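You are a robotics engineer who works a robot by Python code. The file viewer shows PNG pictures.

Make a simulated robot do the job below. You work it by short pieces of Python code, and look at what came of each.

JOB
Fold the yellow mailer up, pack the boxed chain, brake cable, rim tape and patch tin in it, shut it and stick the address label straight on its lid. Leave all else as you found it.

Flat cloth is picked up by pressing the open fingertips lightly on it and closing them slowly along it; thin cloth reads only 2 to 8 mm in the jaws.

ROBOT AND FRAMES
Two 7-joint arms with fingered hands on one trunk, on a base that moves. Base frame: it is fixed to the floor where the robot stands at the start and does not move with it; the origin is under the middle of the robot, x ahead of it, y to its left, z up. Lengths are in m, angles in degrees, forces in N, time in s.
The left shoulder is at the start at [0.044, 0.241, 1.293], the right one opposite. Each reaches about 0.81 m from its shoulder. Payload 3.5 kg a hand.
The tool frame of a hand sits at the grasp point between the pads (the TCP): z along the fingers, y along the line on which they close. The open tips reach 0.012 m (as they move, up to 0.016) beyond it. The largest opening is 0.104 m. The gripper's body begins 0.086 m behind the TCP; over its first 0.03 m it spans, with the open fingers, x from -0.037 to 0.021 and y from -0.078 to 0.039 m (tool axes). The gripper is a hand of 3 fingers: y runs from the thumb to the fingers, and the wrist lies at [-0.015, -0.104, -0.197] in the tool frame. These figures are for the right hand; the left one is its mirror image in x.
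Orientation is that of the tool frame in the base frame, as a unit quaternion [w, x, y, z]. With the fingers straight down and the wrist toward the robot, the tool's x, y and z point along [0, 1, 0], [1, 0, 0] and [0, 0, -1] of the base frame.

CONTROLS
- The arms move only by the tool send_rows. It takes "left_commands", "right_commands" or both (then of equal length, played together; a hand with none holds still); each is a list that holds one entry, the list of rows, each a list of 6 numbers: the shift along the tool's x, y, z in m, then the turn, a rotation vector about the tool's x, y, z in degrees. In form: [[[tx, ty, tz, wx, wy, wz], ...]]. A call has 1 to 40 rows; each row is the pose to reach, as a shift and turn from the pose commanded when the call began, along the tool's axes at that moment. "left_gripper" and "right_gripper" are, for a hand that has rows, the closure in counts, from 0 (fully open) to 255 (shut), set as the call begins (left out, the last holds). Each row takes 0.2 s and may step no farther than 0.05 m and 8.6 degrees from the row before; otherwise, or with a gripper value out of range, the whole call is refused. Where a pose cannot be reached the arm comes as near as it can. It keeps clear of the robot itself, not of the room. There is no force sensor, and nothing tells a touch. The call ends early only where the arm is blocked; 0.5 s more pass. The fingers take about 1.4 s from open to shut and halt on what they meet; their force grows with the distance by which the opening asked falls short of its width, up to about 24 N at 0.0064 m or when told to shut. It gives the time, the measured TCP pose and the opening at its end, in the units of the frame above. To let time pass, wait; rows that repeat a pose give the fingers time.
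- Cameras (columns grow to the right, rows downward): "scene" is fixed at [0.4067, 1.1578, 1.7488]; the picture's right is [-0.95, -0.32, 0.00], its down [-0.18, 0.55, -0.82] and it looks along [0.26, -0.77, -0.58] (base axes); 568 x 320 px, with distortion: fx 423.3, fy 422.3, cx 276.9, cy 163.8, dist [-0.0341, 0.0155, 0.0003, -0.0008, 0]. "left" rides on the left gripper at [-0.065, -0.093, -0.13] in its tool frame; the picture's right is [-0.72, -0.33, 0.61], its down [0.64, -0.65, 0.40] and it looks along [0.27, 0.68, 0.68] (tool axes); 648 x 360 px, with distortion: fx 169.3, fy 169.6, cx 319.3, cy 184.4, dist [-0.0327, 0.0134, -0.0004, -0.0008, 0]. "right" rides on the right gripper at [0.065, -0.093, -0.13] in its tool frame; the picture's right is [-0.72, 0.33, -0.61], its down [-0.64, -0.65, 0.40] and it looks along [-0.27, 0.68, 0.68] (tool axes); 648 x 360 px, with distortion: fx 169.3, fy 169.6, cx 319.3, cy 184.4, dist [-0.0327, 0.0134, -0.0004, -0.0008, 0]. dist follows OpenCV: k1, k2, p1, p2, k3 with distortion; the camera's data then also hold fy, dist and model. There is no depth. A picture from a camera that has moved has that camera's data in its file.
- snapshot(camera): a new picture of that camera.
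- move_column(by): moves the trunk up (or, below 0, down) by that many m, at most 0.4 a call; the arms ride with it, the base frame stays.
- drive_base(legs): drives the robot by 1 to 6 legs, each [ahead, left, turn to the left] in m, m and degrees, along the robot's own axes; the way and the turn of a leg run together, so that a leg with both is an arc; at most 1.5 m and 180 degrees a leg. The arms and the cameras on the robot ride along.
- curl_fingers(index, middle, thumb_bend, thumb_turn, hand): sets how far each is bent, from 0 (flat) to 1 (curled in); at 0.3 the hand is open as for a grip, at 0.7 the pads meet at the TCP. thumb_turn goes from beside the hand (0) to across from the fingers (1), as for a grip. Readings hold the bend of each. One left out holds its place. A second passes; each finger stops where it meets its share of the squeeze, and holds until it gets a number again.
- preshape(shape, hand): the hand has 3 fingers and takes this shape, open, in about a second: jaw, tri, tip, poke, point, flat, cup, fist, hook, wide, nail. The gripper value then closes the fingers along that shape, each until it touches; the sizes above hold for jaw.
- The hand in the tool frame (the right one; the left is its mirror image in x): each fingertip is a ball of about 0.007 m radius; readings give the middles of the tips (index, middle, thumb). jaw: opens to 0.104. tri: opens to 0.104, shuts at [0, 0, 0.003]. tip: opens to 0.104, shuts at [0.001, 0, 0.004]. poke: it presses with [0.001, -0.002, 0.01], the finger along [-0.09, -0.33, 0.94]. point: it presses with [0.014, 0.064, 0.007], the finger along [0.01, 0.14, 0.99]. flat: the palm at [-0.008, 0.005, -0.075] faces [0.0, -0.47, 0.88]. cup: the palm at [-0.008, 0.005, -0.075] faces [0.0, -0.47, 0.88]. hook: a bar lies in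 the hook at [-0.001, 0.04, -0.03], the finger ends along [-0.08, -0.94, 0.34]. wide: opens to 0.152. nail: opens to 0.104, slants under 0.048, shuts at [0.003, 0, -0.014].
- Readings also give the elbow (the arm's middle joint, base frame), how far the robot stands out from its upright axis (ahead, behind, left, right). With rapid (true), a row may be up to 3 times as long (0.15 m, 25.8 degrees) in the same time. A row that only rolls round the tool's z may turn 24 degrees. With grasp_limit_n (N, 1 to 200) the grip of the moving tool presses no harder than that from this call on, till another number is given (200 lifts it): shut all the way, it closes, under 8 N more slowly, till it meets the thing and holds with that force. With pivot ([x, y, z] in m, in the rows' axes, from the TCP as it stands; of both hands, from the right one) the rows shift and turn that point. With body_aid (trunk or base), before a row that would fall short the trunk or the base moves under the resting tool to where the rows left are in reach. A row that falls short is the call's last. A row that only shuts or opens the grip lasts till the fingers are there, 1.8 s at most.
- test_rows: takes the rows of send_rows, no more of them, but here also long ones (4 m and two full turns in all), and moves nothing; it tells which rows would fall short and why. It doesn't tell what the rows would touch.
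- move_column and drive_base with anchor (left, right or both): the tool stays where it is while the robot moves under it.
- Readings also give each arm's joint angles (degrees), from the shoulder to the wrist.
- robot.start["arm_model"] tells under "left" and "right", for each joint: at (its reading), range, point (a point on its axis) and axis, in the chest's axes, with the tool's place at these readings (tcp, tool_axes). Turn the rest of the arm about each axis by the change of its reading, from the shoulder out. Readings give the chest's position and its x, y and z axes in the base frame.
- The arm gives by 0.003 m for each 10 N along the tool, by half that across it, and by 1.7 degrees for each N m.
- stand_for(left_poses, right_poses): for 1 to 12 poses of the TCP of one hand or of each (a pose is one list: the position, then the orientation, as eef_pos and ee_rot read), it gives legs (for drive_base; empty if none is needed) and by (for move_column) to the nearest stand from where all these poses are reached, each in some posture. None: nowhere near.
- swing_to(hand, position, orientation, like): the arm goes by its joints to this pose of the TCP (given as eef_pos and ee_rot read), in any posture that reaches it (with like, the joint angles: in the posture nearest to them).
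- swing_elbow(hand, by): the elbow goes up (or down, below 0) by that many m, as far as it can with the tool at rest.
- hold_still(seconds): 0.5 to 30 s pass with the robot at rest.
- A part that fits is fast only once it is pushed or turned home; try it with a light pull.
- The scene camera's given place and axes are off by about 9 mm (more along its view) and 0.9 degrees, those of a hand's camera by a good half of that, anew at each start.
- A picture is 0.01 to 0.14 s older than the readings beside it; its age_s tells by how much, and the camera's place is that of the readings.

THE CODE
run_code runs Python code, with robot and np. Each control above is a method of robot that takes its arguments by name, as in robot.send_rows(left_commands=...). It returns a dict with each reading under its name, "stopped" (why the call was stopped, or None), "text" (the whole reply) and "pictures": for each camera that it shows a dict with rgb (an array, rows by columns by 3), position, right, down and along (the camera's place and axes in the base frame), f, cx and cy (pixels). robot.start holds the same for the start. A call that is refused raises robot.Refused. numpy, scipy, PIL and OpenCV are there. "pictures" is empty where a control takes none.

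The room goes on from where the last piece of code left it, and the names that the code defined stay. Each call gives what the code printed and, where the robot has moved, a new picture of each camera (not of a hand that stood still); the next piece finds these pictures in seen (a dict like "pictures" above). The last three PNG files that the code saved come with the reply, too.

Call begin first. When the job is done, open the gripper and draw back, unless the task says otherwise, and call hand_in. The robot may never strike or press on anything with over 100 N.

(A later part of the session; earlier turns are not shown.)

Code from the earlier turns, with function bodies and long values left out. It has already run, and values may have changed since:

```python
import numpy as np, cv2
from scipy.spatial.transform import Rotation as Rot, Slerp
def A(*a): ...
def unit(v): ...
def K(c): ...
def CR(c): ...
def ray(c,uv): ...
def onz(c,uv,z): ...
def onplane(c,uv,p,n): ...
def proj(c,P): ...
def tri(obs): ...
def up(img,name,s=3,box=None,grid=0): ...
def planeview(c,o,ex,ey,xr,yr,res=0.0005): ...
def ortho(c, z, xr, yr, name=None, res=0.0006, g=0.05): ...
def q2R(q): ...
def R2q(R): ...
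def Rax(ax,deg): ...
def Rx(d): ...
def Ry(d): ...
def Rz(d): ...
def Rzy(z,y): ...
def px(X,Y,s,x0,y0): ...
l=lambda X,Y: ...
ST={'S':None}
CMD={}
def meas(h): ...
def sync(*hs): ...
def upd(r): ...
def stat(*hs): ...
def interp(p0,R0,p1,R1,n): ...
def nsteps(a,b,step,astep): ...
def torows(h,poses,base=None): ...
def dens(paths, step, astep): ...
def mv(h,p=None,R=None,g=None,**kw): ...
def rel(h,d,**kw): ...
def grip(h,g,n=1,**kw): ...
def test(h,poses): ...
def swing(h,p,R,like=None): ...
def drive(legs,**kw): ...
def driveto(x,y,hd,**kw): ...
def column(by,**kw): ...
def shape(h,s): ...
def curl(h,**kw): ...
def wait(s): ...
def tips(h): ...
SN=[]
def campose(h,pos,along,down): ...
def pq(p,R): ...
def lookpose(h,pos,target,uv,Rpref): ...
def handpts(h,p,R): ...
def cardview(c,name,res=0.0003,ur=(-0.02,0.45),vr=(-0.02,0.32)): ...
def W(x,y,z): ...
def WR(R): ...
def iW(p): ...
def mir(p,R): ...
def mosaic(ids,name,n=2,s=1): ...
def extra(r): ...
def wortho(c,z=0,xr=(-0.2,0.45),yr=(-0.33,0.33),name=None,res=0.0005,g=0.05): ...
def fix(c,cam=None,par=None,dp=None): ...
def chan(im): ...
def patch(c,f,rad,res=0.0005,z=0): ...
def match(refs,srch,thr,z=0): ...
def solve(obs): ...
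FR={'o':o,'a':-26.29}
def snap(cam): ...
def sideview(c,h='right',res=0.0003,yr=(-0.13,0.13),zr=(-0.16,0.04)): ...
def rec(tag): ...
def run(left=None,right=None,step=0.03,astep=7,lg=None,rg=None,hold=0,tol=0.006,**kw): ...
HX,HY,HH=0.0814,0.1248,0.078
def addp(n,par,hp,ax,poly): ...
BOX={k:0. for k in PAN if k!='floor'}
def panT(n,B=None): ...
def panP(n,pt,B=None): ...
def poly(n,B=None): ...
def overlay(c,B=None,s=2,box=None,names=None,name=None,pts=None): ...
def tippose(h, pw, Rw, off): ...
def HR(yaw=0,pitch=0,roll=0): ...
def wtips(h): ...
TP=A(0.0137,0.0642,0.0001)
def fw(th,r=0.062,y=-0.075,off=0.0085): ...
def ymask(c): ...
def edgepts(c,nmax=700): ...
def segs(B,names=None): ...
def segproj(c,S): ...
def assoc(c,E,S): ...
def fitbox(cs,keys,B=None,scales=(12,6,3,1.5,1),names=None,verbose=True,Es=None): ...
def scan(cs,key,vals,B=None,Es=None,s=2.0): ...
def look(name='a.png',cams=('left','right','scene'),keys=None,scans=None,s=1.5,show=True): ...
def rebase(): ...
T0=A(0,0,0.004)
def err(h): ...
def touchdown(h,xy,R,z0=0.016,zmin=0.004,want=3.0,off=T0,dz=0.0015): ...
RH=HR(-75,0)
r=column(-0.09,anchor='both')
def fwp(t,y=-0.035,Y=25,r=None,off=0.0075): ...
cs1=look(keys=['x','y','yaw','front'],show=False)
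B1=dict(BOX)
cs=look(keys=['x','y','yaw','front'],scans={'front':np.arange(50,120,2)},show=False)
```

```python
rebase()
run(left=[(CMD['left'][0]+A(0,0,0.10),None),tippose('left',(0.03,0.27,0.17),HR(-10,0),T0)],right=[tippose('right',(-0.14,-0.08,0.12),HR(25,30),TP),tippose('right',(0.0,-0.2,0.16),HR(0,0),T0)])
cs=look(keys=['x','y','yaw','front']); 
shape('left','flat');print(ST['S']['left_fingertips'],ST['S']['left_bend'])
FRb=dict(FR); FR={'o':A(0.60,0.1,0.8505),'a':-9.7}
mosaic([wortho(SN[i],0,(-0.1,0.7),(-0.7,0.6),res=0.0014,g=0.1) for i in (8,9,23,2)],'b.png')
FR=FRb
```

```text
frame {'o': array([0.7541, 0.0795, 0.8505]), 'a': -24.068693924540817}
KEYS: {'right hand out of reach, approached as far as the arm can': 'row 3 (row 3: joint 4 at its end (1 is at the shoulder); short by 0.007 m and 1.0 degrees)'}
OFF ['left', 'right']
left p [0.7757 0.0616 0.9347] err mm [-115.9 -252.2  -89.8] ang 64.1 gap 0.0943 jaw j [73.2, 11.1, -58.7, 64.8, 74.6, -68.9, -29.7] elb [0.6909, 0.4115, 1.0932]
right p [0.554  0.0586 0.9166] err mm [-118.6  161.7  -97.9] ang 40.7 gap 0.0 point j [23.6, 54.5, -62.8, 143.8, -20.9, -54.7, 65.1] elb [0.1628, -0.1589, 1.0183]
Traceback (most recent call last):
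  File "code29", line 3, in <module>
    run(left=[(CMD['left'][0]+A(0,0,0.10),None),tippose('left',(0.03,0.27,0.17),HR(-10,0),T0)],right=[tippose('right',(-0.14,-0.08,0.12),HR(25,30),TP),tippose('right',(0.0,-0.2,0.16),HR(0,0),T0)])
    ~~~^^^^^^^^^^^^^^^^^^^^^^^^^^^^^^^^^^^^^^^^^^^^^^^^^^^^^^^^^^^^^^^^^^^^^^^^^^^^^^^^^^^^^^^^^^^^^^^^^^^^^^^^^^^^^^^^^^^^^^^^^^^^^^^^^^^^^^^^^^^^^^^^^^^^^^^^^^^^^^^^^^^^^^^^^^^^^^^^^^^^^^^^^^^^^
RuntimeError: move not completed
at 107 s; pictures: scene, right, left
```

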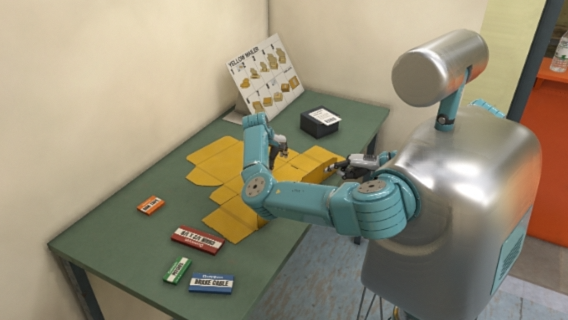

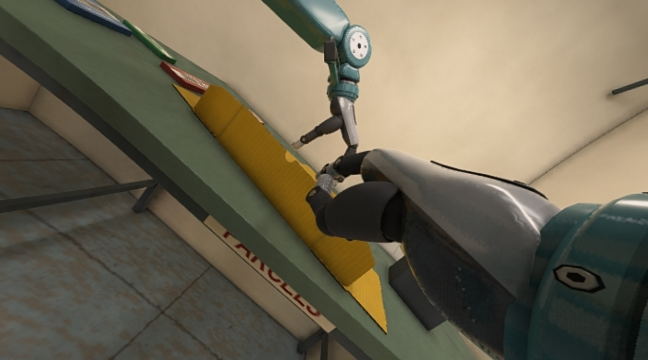

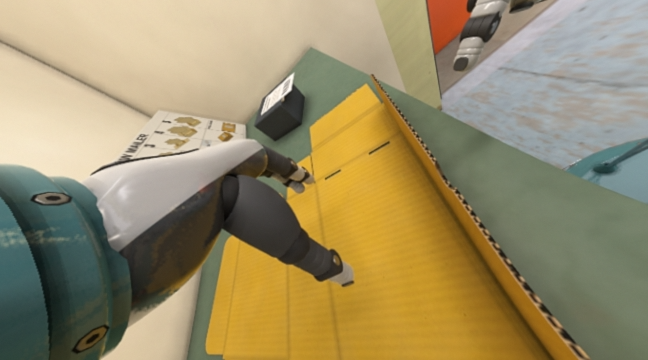

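```python
lib7 = r'''
_run2=run
def pretest(left=None,right=None,step=0.03,astep=7,quiet=False):
    paths={h:v for h,v in (('left',left),('right',right)) if v is not None}
    D=dens(paths,step,astep);n=len(next(iter(D.values())))
    idx=np.unique(np.round(np.linspace(0,n-1,min(n,40))).astype(int))
    r=robot.test_rows(**{h+'_commands':[torows(h,[D[h][i] for i in idx])] for h in D})
    ok='every row is in reach' in r['text'] and 'short' not in r['text']
    if not ok and not quiet: print('PRETEST (%d rows):'%len(idx),[l for l in r['text'].split('\n') if 'fingertips' not in l])
    return ok
def run(left=None,right=None,step=0.03,astep=7,check=True,**kw):
    if check and not pretest(left,right,step,astep): raise RuntimeError('pretest failed; nothing moved')
    return _run2(left,right,step,astep,**kw)
AM=robot.start['arm_model']
def fk(h,q,chest=None):
    m=AM[h];R=np.eye(3);t=np.zeros(3);pts=[];axs=[]
    for i in range(7):
        a=unit(m['axis'][i]);p=np.array(m['point'][i]);pts.append(R@p+t);axs.append(R@a)
        Ri=Rot.from_rotvec(a*np.radians(q[i]-m['at'][i])).as_matrix();t=R@(p-Ri@p)+t;R=R@Ri
    P=R@np.array(m['tcp'])+t;Rt=R@np.array(m['tool_axes']).T
    cp,cR=chest or curchest()
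    return cR@P+cp,cR@Rt,np.array(pts)@cR.T+cp,np.array(axs)@cR.T
def curchest(): S=ST['S'];return np.array(S['chest position']),np.array(S['chest axes']).T
def chestat(x,y,hd,col=0):
    # col: trunk shift from the start
    pit=3.87-col*37.3;return A(x,y,0)+Rz(hd)@A(0.024-col*0.2,0,1.296+col*0.975),Rz(hd)@Ry(pit)
def ik(h,p,R,q0=None,chest=None,it=80,marg=3):
    rg=np.array(AM[h]['range']);q=np.array(q0 if q0 is not None else ST['S'][h+'_joint angles'],float)
    for k in range(it):
        P,Rt,pts,axs=fk(h,q,chest);e=np.r_[p-P,0.25*Rot.from_matrix(R@Rt.T).as_rotvec()]
        if np.linalg.norm(e)<2e-4: break
        J=np.vstack([np.cross(axs,P-pts).T,0.25*axs.T])
        for _ in range(3):
            dq=np.degrees(J.T@np.linalg.solve(J@J.T+1e-3*np.eye(6),e))
            lim=((q<=rg[:,0]+marg+1e-6)&(dq<0))|((q>=rg[:,1]-marg-1e-6)&(dq>0))
            if not lim.any(): break
            J[:,lim]=0
        q=np.clip(q+dq/max(1,abs(dq).max()/15),rg[:,0]+marg,rg[:,1]-marg)
    return q,float(np.linalg.norm(e)),pts
def ikpath(h,path,q0=None,chest=None,v=True):
    q=q0;worst=0
    for p,R in path:
        q,e,pts=ik(h,p,R,q,chest);worst=max(worst,e)
        if v: print(h,q.round(0),'err %.3f'%e,'elb',iW(pts[3]).round(2),'wr',iW(pts[5]).round(2))
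    return q,worst
'''
open('lib7.py','w').write(lib7); exec(lib7)
for h in ('left','right'): print(fk(h,ST['S'][h+'_joint angles'])[0]-meas(h)[0])
print(chestat(0.2588,0.3226,-26.3,-0.09),curchest())
column(0.09,anchor='both')
run(left=[(CMD['left'][0]+A(0,0,0.06),None),tippose('left',(0.0,0.27,0.17),HR(-10,0),T0)],right=[tippose('right',(-0.14,-0.08,0.12),HR(25,30),TP),tippose('right',(0.0,-0.2,0.16),HR(0,0),T0)])
cs=look(keys=['x','y','yaw','front']); 
shape('left','flat');print(ST['S']['left_fingertips'],ST['S']['left_bend'])
FRb=dict(FR); FR={'o':A(0.60,0.1,0.8505),'a':-9.7}
mosaic([wortho(SN[i],0,(-0.1,0.7),(-0.7,0.6),res=0.0014,g=0.1) for i in (8,9,23,2)],'b.png')
FR=FRb
```

```text
[-0.0016 -0.0008 -0.0009]
[-0.0002 -0.0012 -0.002 ]
(array([0.2965, 0.304 , 1.2083]), array([[ 0.8894,  0.4431,  0.1128],
       [-0.4396,  0.8965, -0.0557],
       [-0.1258,  0.    ,  0.9921]])) (array([0.2962, 0.2997, 1.204 ]), array([[ 0.8889,  0.4434,  0.1151],
       [-0.4398,  0.8963, -0.0569],
       [-0.1284, -0.0001,  0.9917]]))
chest [0.2761, 0.3104, 1.2954] [0.8943, -0.4425, -0.0673] [-0.389, 0.365]
{'x': -0.0021, 'y': 0.0016, 'yaw': 0.3, 'front': 91.2} [0.37 0.31 0.45]
[[-0.0105, 0.0944, -0.0208], [0.0108, 0.101, -0.0134], [-0.0472, 0.0513, -0.0443]] [0.01, 0.04, 0.34, 0.16]
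at 113 s; pictures: scene, right, left, a.png, b.png
```

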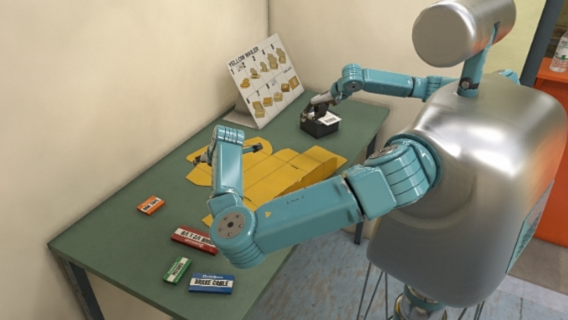

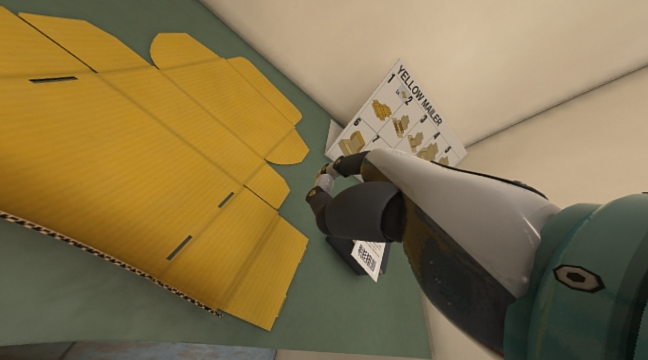

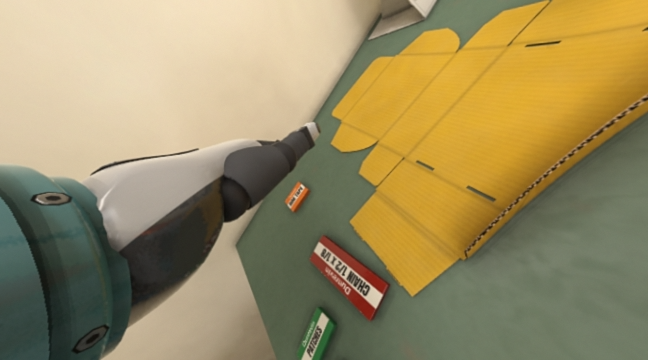

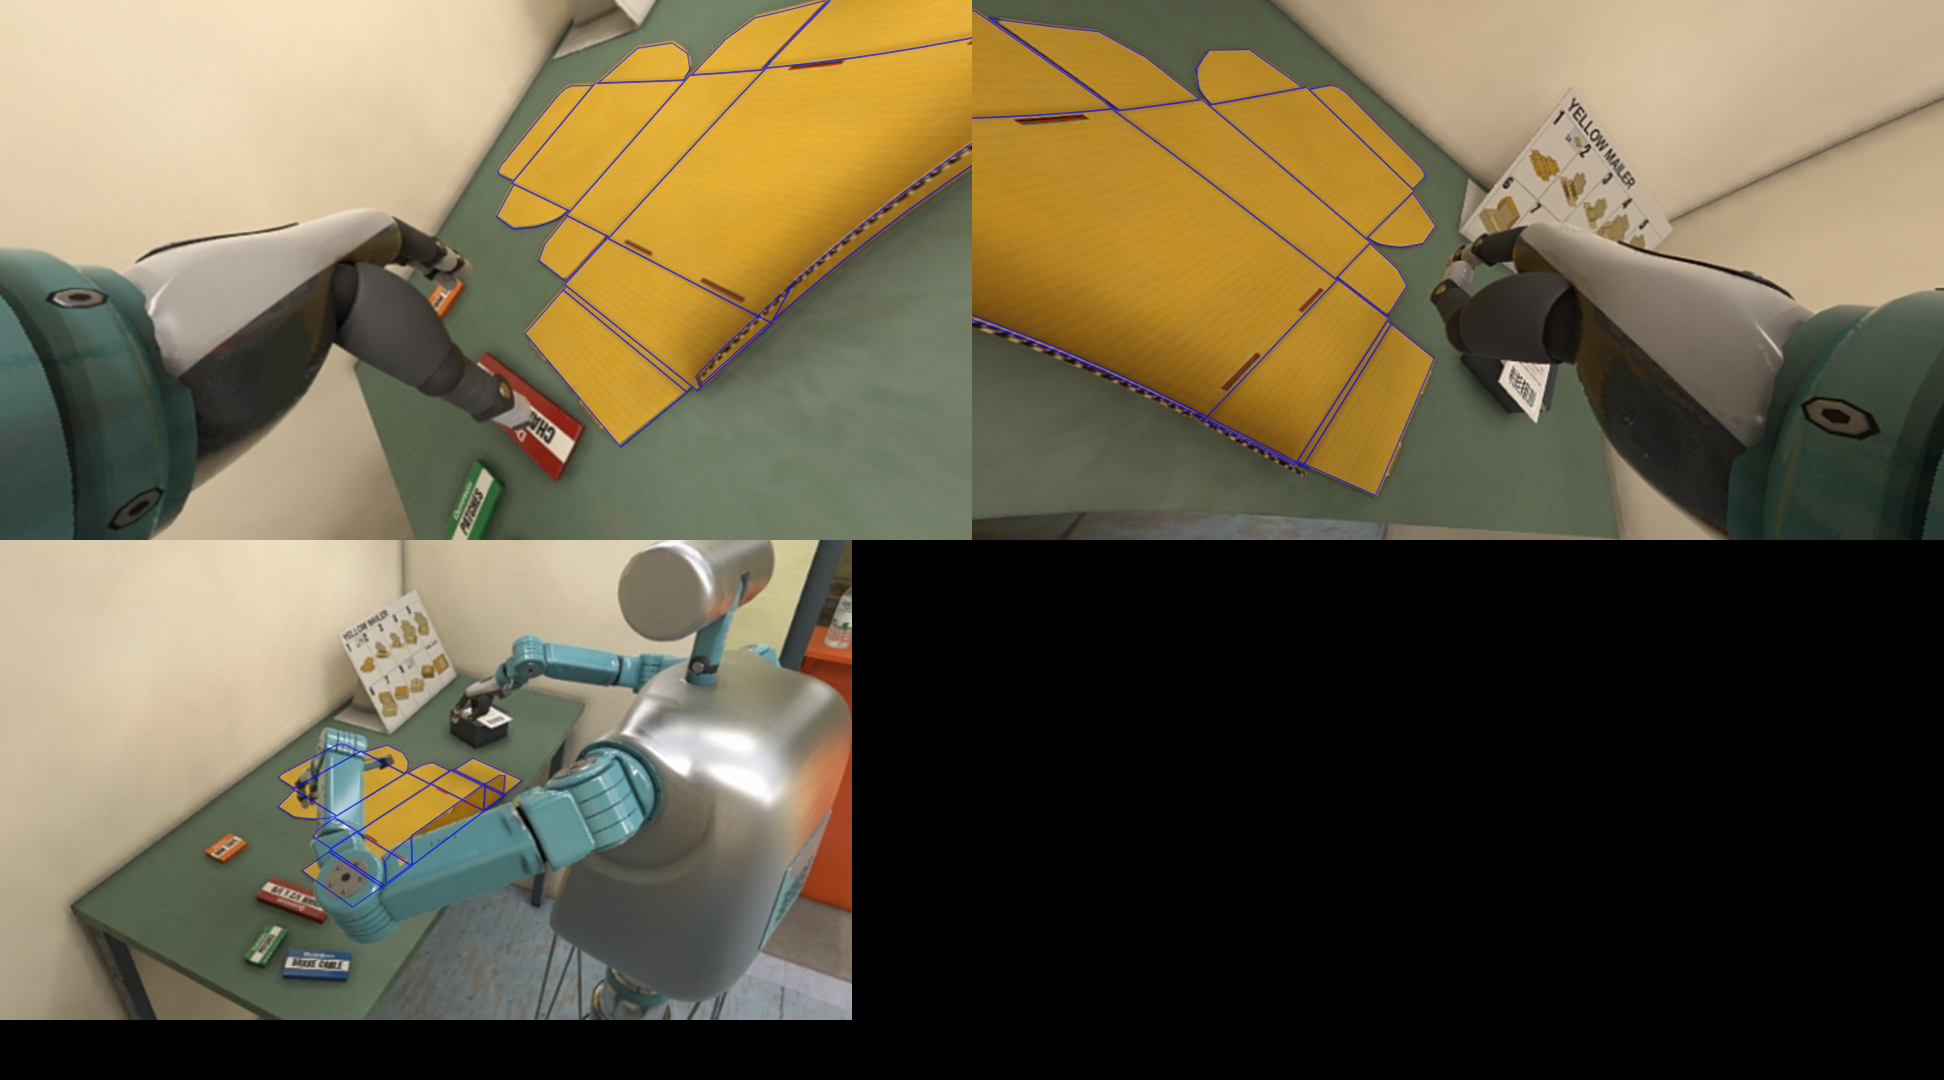

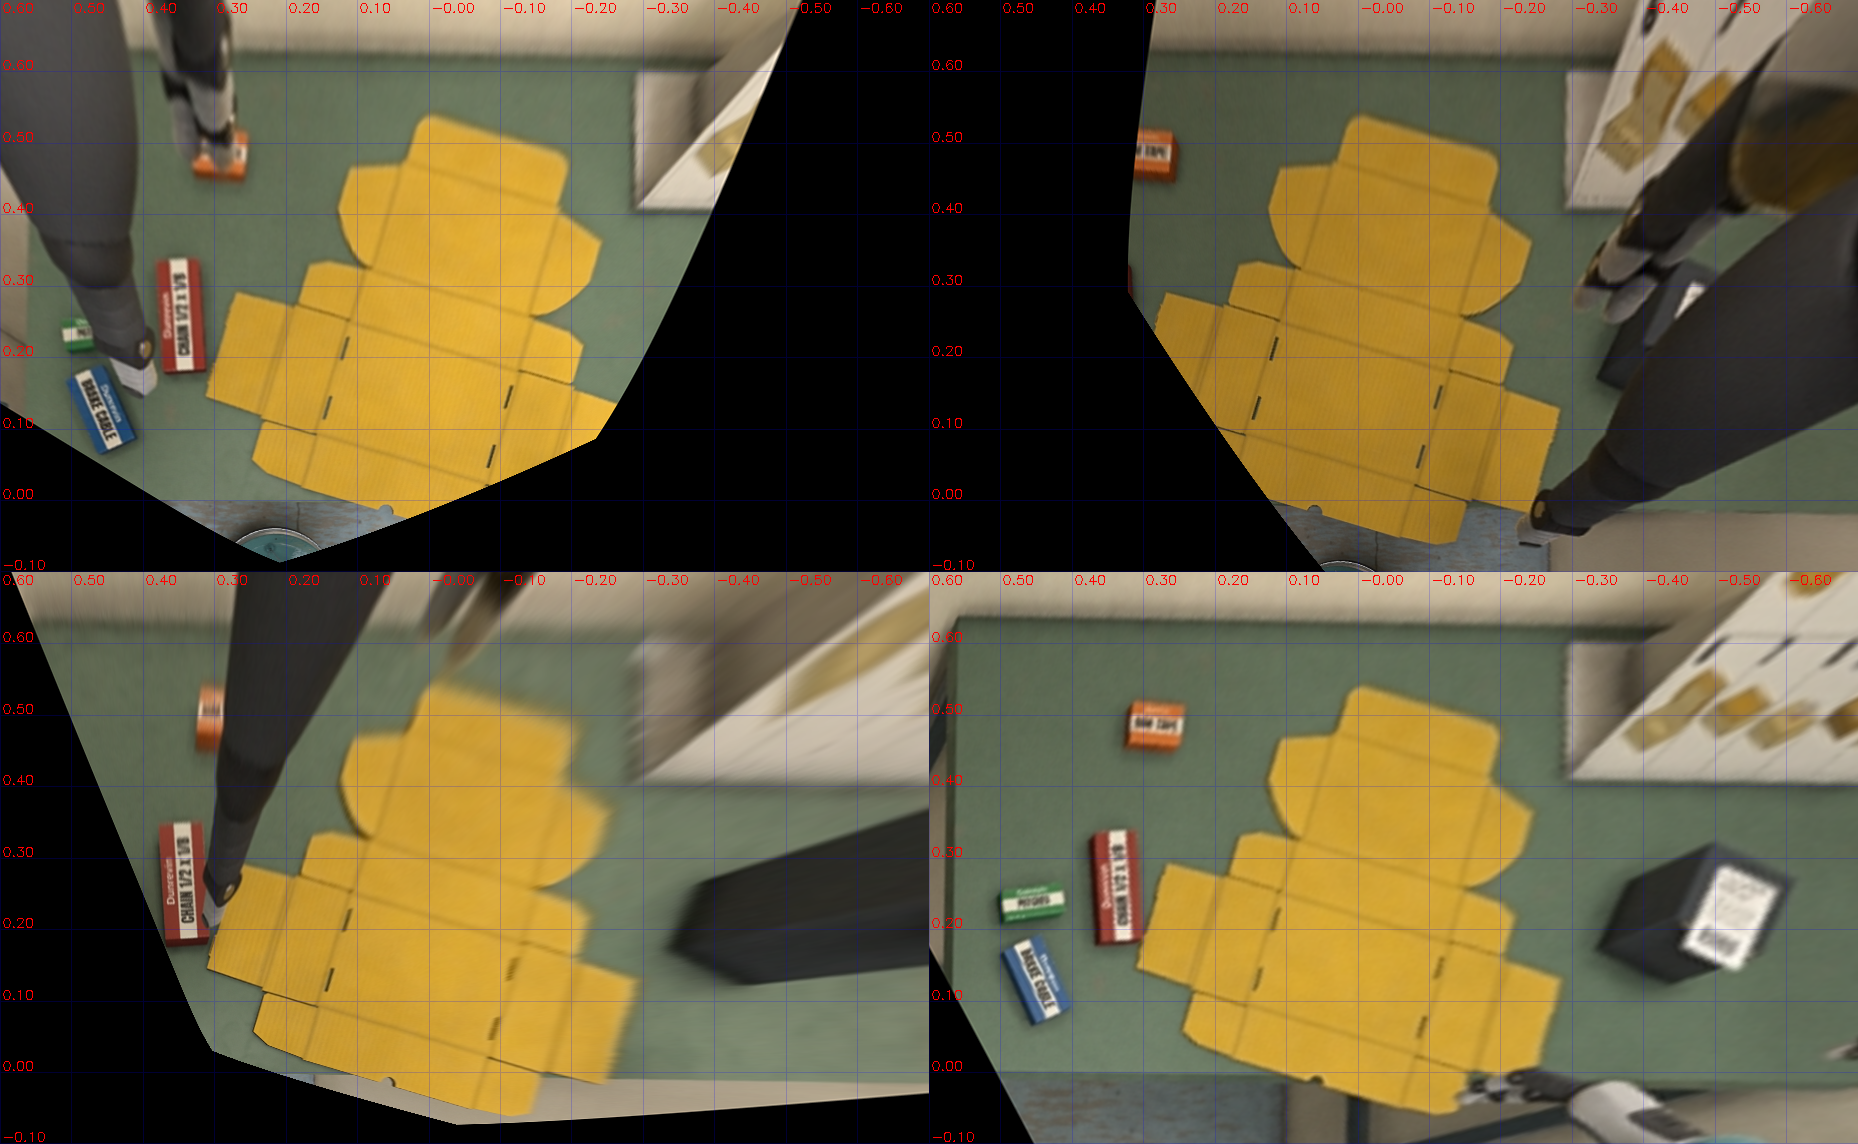

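```python
rebase()
TF={'o':A(0.592,0.1013,0.8505),'a':-10.6}
def T(x,y,z): return TF['o']+Rz(TF['a'])@A(x,y,z)
def iT(p): return (np.array(p)-TF['o'])@Rz(TF['a'])
print('box in table frame',iT(FR['o']),FR['a']-TF['a'],'base',iT(A(0.2588,0.3226,0)))
for kw in (dict(index=0,middle=0,thumb_bend=0,thumb_turn=0),dict(index=0.1,middle=0.1,thumb_bend=0,thumb_turn=0),dict(index=0.2,middle=0.2,thumb_bend=0.3,thumb_turn=0),dict(index=0.15,middle=0.15,thumb_bend=0,thumb_turn=0)):
    curl('left',**kw);print(kw,ST['S']['left_fingertips'],ST['S']['left_bend'])
BD=A(0,0.745,0.667);BN=A(0,-0.667,0.745)
def blade(a,e,phi,h='left'):
    s=1 if h=='left' else -1
    d=A(-np.sin(np.radians(a))*np.cos(np.radians(e)),-s*np.cos(np.radians(a))*np.cos(np.radians(e)),-np.sin(np.radians(e)))
    n=A(-np.sin(np.radians(phi)),0,np.cos(np.radians(phi)));n=unit(n-d*(n@d))
    Mt=np.stack([unit(BD),unit(BN),np.cross(unit(BD),unit(BN))],1);return np.stack([d,n,np.cross(d,n)],1)@Mt.T
def bw(th,r,y,off=0.009):
    t=np.radians(th);return A(HX+r*np.cos(t)+off*np.sin(t),y,0.001+r*np.sin(t)-off*np.cos(t))
FRb=dict(FR);FR={'o':T(0.041,0.02,0),'a':TF['a']}
TB=A(0.0,0.09,-0.01)
pl=[tippose('left',(0.145,0.25,0.04),blade(0,12,20),TB)]+[tippose('left',bw(t,0.062,0.09),blade(8,12,max(t-10,20)),TB) for t in (30,60,90,115,135)]
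pr=[tippose('right',(-0.081,0.0,0.04),HR(0,10),T0),tippose('right',(-0.09,0.0,0.02),HR(0,30),T0),tippose('right',(0.02,0.02,0.01),HR(60,0),T0),tippose('right',(-0.09,0.08,0.015),HR(30,30),TP)]
for bx,by,hd,col in ((-0.36,0.15,-15,0),(-0.33,0.12,-20,0),(-0.33,0.15,-15,-0.05)):
    b=T(bx,by,0);ch=chestat(b[0],b[1],TF['a']+hd,col);print('stand',bx,by,hd,col)
    ikpath('left',pl,chest=ch);ikpath('right',pr,chest=ch)
FR=FRb
```

```text
frame {'o': array([0.7528, 0.0819, 0.8505]), 'a': -23.740758344780094}
box in table frame [0.1617 0.0105 0.    ] -13.140758344780094 base [-0.3682  0.1562 -0.8505]
{'index': 0, 'middle': 0, 'thumb_bend': 0, 'thumb_turn': 0} [[-0.0116, 0.0964, -0.0232], [0.0108, 0.1058, -0.0199], [-0.1069, -0.0228, -0.0778]] [0.0, 0.0, 0.33, 0.07]
{'index': 0.1, 'middle': 0.1, 'thumb_bend': 0, 'thumb_turn': 0} [[-0.0104, 0.0848, -0.0128], [0.0109, 0.0913, -0.0083], [-0.1068, -0.045, -0.0902]] [0.09, 0.1, 0.02, 0.0]
{'index': 0.2, 'middle': 0.2, 'thumb_bend': 0.3, 'thumb_turn': 0} [[-0.0074, 0.0727, -0.004], [0.0121, 0.0758, 0.0009], [-0.1084, -0.0292, -0.0806]] [0.2, 0.2, 0.28, 0.01]
{'index': 0.15, 'middle': 0.15, 'thumb_bend': 0, 'thumb_turn': 0} [[-0.0082, 0.0775, -0.006], [0.0118, 0.0849, -0.0028], [-0.1071, -0.0467, -0.0903]] [0.16, 0.15, 0.0, 0.03]
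stand -0.36 0.15 -15 0
left [  45.   31.  -33.   11.  134. -104.   33.] err 0.003 elb [-0.07  0.44  0.26] wr [0.13 0.52 0.08]
left [ 49.  15. -37.  11. 130. -93.  35.] err 0.011 elb [-0.06  0.35  0.25] wr [0.15 0.36 0.08]
left [ 43.  21. -37.  31. 127. -91.  14.] err 0.000 elb [-0.08  0.39  0.23] wr [0.16 0.36 0.09]
left [ 35.  27. -36.  50. 123. -84.  -6.] err 0.000 elb [-0.11  0.43  0.22] wr [0.13 0.35 0.1 ]
left [ 30.  30. -35.  60. 118. -80. -27.] err 0.000 elb [-0.13  0.45  0.21] wr [0.11 0.35 0.1 ]
left [ 26.  30. -33.  64. 114. -76. -45.] err 0.000 elb [-0.14  0.45  0.2 ] wr [0.1  0.35 0.1 ]
right [ 33.  31. -82. 126. -11. -82.  72.] err 0.000 elb [-0.32 -0.27  0.21] wr [-0.22 -0.02  0.22]
right [ 23.  34. -89. 118. -48. -72.  88.] err 0.000 elb [-0.37 -0.27  0.19] wr [-0.28 -0.02  0.14]
right [  96.    6. -144.   86.   64.    1.   34.] err 0.002 elb [-0.13 -0.21  0.43] wr [-0.02 -0.08  0.21]
right [  2.  37. -65. 112. -46. -23.  66.] err 0.000 elb [-0.46 -0.27  0.19] wr [-0.29 -0.07  0.1 ]
stand -0.33 0.12 -20 0
left [ 22.  47. -31.  40. 150. -95.  36.] err 0.000 elb [-0.09  0.48  0.25] wr [0.13 0.52 0.08]
left [ 32.  33. -38.  42. 142. -85.  40.] err 0.000 elb [-0.06  0.4   0.22] wr [0.17 0.36 0.07]
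left [ 26.  37. -36.  56. 137. -82.  17.] err 0.000 elb [-0.08  0.43  0.22] wr [0.16 0.36 0.09]
left [ 20.  41. -32.  68. 131. -78.  -6.] err 0.000 elb [-0.1   0.45  0.22] wr [0.13 0.35 0.1 ]
left [ 15.  42. -29.  74. 125. -75. -28.] err 0.000 elb [-0.12  0.46  0.22] wr [0.11 0.35 0.1 ]
left [ 11.  41. -27.  78. 120. -71. -46.] err 0.000 elb [-0.13  0.47  0.21] wr [0.1  0.35 0.1 ]
right [ 33.  24. -87. 124. -14. -85.  71.] err 0.000 elb [-0.31 -0.28  0.19] wr [-0.22 -0.02  0.22]
right [ 25.  27. -97. 117. -49. -76.  86.] err 0.000 elb [-0.36 -0.28  0.18] wr [-0.28 -0.02  0.14]
right [  92.    2. -137.   87.   64.   -6.   30.] err 0.000 elb [-0.13 -0.24  0.42] wr [-0.02 -0.08  0.21]
right [  7.  34. -76. 112. -49. -28.  68.] err 0.000 elb [-0.44 -0.29  0.18] wr [-0.29 -0.07  0.1 ]
stand -0.33 0.15 -15 -0.05
left [ 22.  48. -28.  61. 146. -84.  48.] err 0.000 elb [-0.12  0.54  0.2 ] wr [0.13 0.52 0.08]
left [ 35.  32. -38.  58. 137. -77.  52.] err 0.000 elb [-0.08  0.45  0.17] wr [0.17 0.36 0.07]
left [ 31.  34. -35.  68. 131. -77.  30.] err 0.000 elb [-0.09  0.47  0.17] wr [0.16 0.36 0.09]
left [ 26.  37. -32.  78. 124. -76.   6.] err 0.000 elb [-0.11  0.48  0.17] wr [0.13 0.35 0.1 ]
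left [ 22.  38. -30.  84. 118. -73. -15.] err 0.000 elb [-0.12  0.49  0.16] wr [0.11 0.35 0.1 ]
left [ 18.  37. -28.  87. 113. -71. -33.] err 0.000 elb [-0.14  0.49  0.16] wr [0.1  0.35 0.1 ]
right [ 36.  32. -84. 139. -11. -95.  71.] err 0.000 elb [-0.28 -0.28  0.16] wr [-0.22 -0.02  0.22]
right [ 28.  36. -97. 132. -48. -84.  83.] err 0.000 elb [-0.33 -0.29  0.15] wr [-0.28 -0.02  0.14]
right [  92.   24. -121.  103.   65.  -23.   18.] err 0.000 elb [-0.13 -0.29  0.36] wr [-0.02 -0.08  0.21]
right [ 16.  46. -84. 127. -50. -40.  75.] err 0.000 elb [-0.39 -0.32  0.17] wr [-0.29 -0.07  0.1 ]
at 117 s; pictures: scene, left
```

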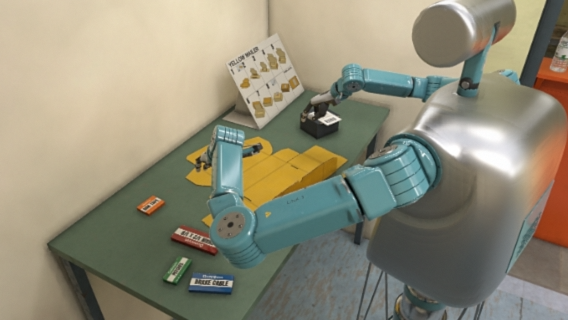

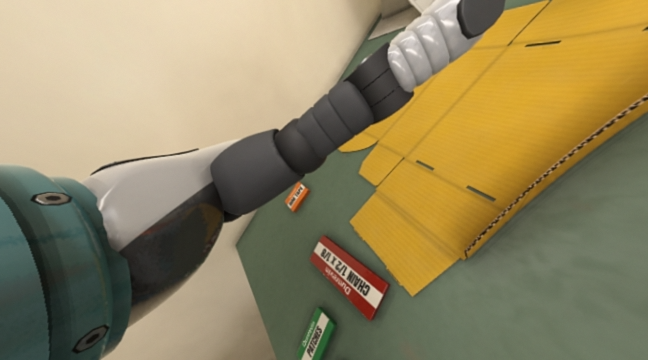

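```python
shape('right','jaw'); grip('right',130)
RP=HR(0,8)
run(right=[tippose('right',(-0.075,0.0,0.14),RP,T0),tippose('right',(-0.078,0.0,0.10),RP,T0)])
cs=look(keys=['x','y','yaw','front'],show=False); rebase()
run(right=[tippose('right',(-0.081,0.0,0.042),RP,T0)],step=0.015)
grip('right',255,n=2); print(ST['S']['right_finger_gap'],ST['S']['right_fingertips'],err('right'))
cs=look(keys=['x','y','yaw','front'])
```

```text
{'x': -0.0002, 'y': 0.0006, 'yaw': -0.2, 'front': 91.0} [0.31 0.42 0.37]
frame {'o': array([0.7529, 0.0825, 0.8505]), 'a': -23.98526565912575}
0.0 [[0.0073, 0.0032, 0.0044], [-0.0103, 0.0038, 0.0027], [0.0018, -0.0085, 0.0029]] [ 0.2 -1.1 -1.5]
{'x': 0.0003, 'y': -0.0001, 'yaw': 0.0, 'front': 86.1} [0.29 0.42 0.32]
at 126 s; pictures: scene, right, a.png
```

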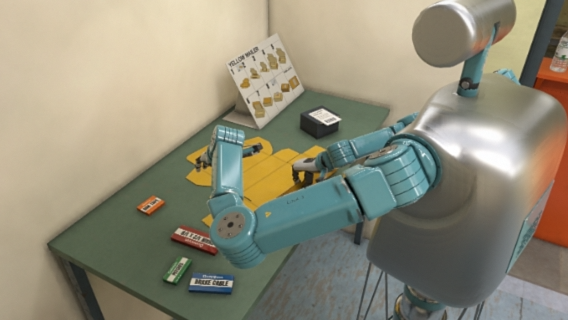

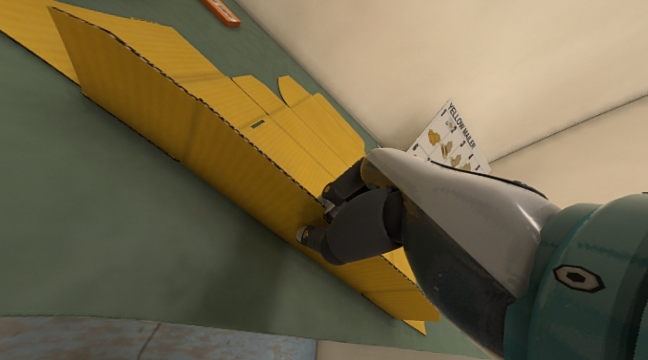

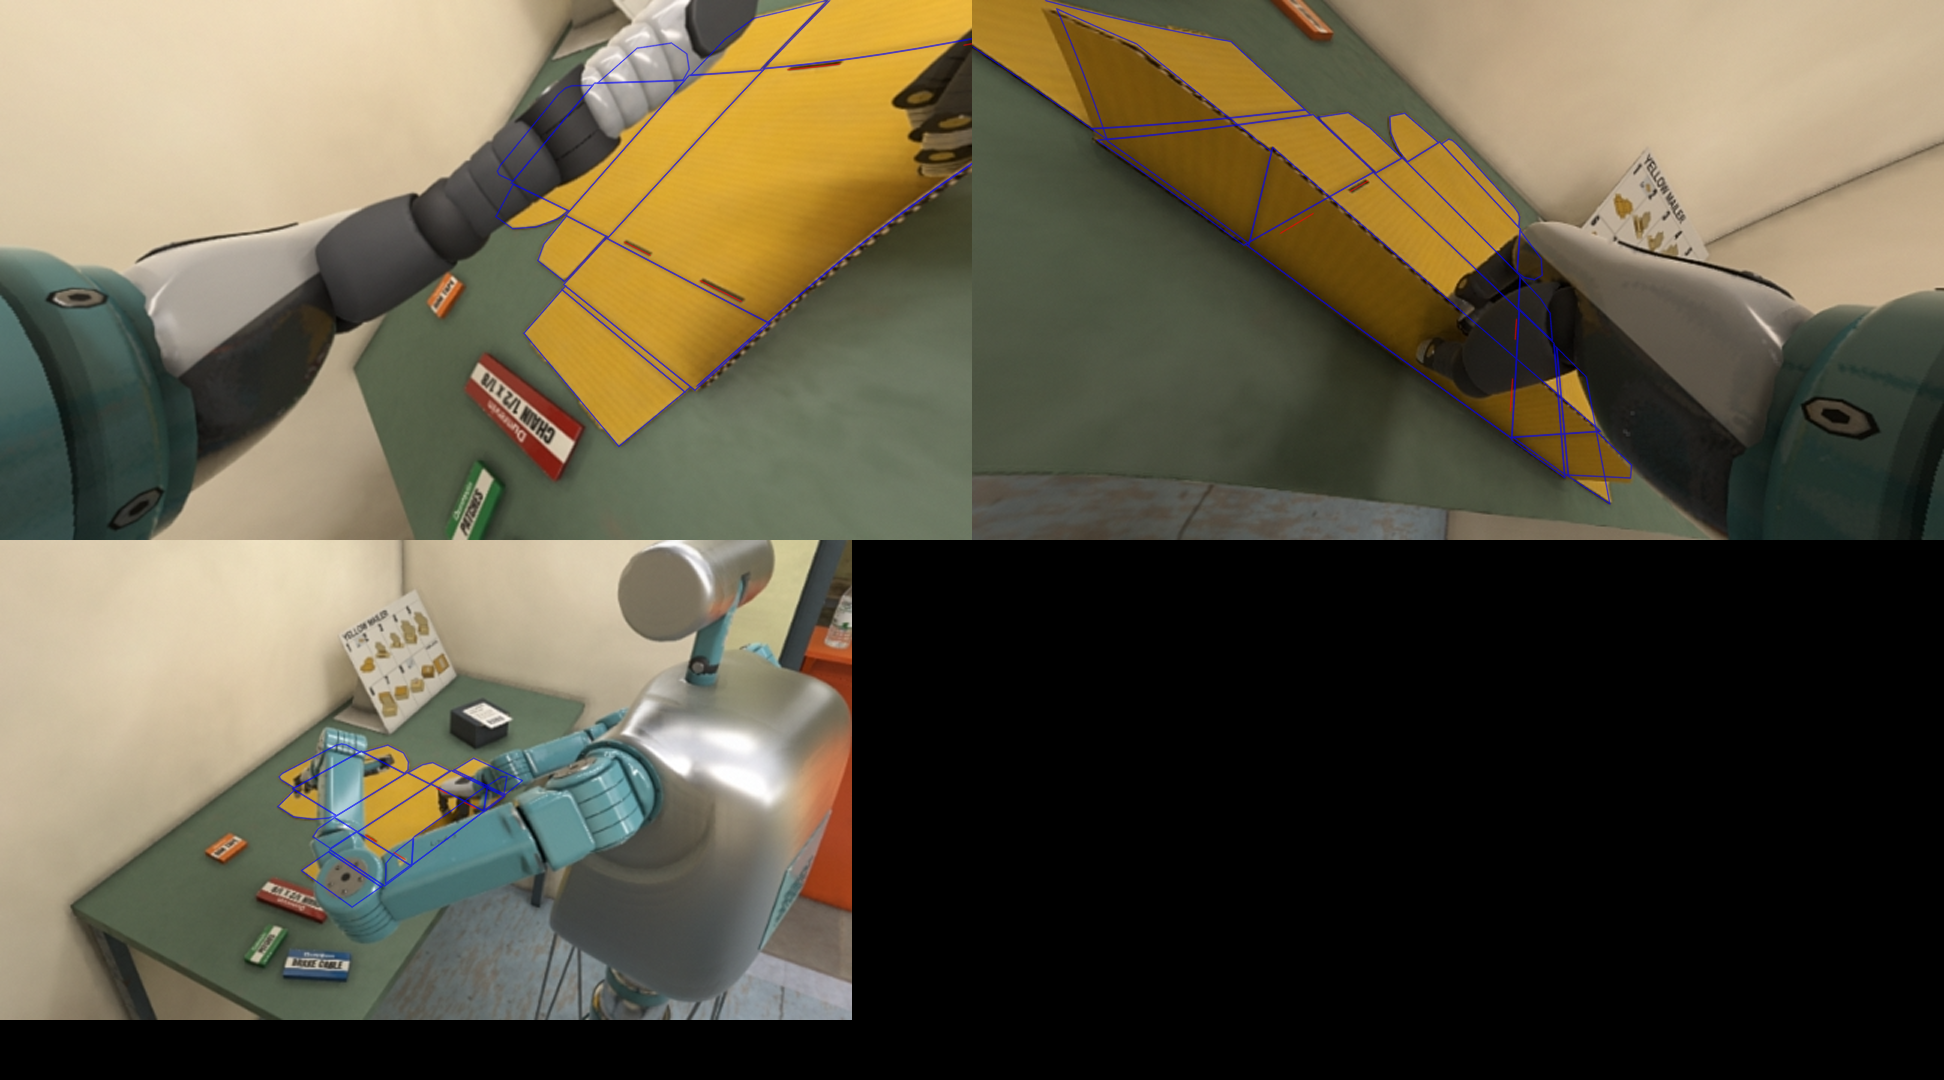

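```python
def carry(h,Fnew,dz=0,n=1):
    p,R=CMD[h];pl_=iW(p);Rl_=Rz(-FR['a'])@R;out=[]
    for t in np.arange(1,n+1)/n:
        a=FR['a']+(Fnew['a']-FR['a'])*t;o=FR['o']+(Fnew['o']-FR['o'])*t
        out.append((o+Rz(a)@pl_+A(0,0,dz),Rz(a)@Rl_))
    return out
Fn={'o':T(0.043,0.01,0),'a':TF['a']}
run(right=carry('right',Fn,0.001,6),step=0.01,astep=2); FR=dict(Fn)
cs=look(keys=['x','y','yaw','front']); stat()
```

```text
{'x': 0.0005, 'y': -0.0018, 'yaw': -1.8, 'front': 87.3} [0.35 0.41 0.37]
left p [0.8633 0.3277 1.0242] err mm [-0.9  1.6 -0.3] ang 0.4 gap 0.1644 fingers j [55.8, 52.1, -52.2, 102.4, 48.5, -69.1, 35.3] elb [0.656, 0.6406, 1.1817]
right p [0.5552 0.1182 0.8966] err mm [-0.7 -0.  -0.9] ang 0.3 gap 0.0 jaw j [42.3, 32.1, -86.3, 124.2, -2.8, -81.0, 75.4] elb [0.2778, -0.1128, 1.0814]
at 130 s; pictures: scene, right, a.png
```

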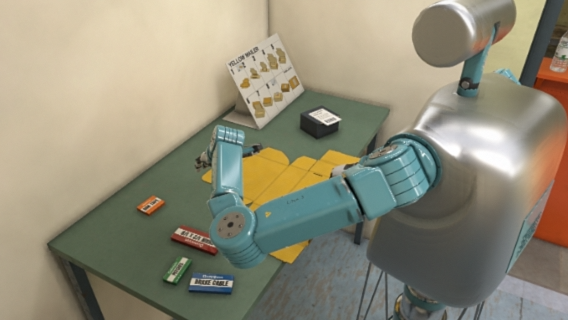

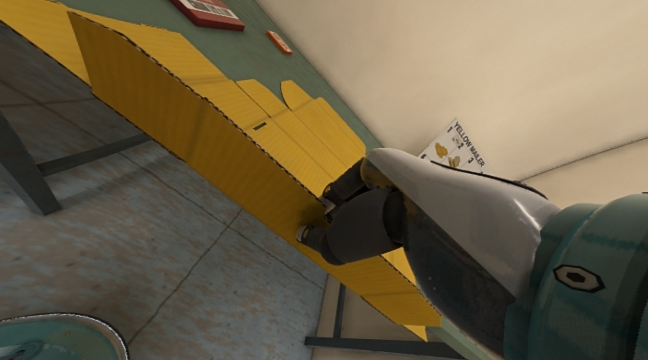

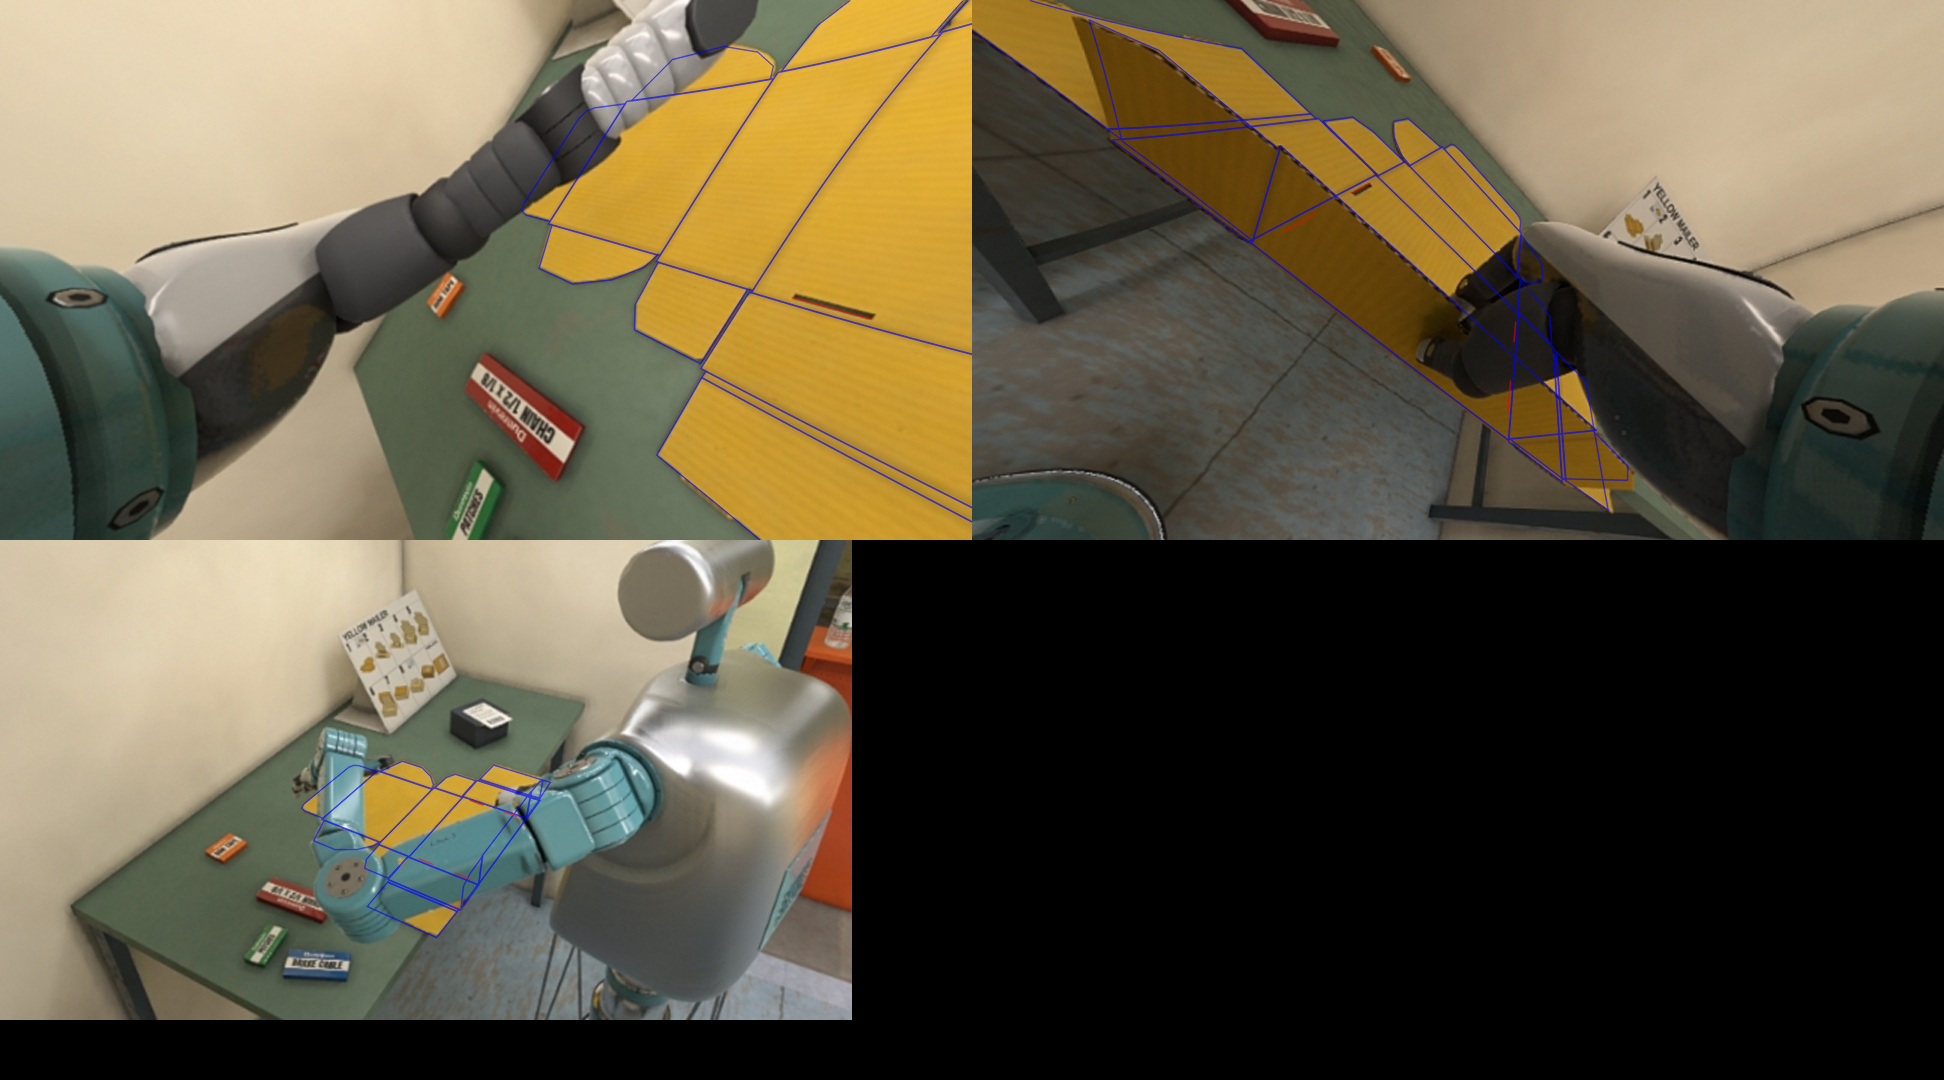

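```python
rebase()
column(-0.04,anchor='both')
curl('left',index=0.06,middle=0.10,thumb_bend=0,thumb_turn=0); print(ST['S']['left_fingertips'])
TM=np.array(ST['S']['left_fingertips'][1])*A(-1,1,1)
p1=tippose('left',(0.125,0.25,0.16),blade(0,25,90),TM)
p2=tippose('left',(0.125,0.24,0.08),blade(0,10,20),TM)
p3=tippose('left',(0.125,0.24,0.04),blade(0,8,15),TM)
p4=tippose('left',(0.125,0.09,0.04),blade(0,8,15),TM)
ikpath('left',[p1,p2,p3,p4])
print(pretest(left=[p1,p2,p3,p4]))
run(left=[p1,p2]); stat('left')
cs=look(keys=['x','y','yaw','front'])
```

```text
frame {'o': array([0.6362, 0.1014, 0.8505]), 'a': -12.36882068979786}
chest [0.2841, 0.3069, 1.2557] [0.8926, -0.4416, -0.0912] [-0.349, 0.405]
[[-0.01, 0.0878, -0.0161], [0.0107, 0.0916, -0.0074], [-0.1071, -0.0467, -0.0903]]
left [ 41.  59. -33.  78. 130. -84.   9.] err 0.000 elb [-0.14  0.57  0.28] wr [0.14 0.5  0.27]
left [ 36.  47. -39.  53. 151. -86.  50.] err 0.000 elb [-0.13  0.52  0.23] wr [0.12 0.51 0.12]
left [ 40.  38. -41.  34. 151. -95.  47.] err 0.000 elb [-0.11  0.48  0.21] wr [0.12 0.51 0.07]
left [ 39.  30. -44.  50. 148. -72.  51.] err 0.000 elb [-0.12  0.44  0.19] wr [0.12 0.36 0.07]
True
left p [0.8066 0.3617 1.0066] err mm [-1.3  0.2 -0.1] ang 0.6 gap 0.1675 fingers j [33.3, 43.5, -28.8, 52.6, 143.6, -89.0, 53.1] elb [0.6134, 0.6322, 1.0634]
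{'x': -0.0016, 'y': -0.0011, 'yaw': 0.1, 'front': 88.5} [0.34 0.43 0.43]
at 137 s; pictures: scene, left, a.png
```

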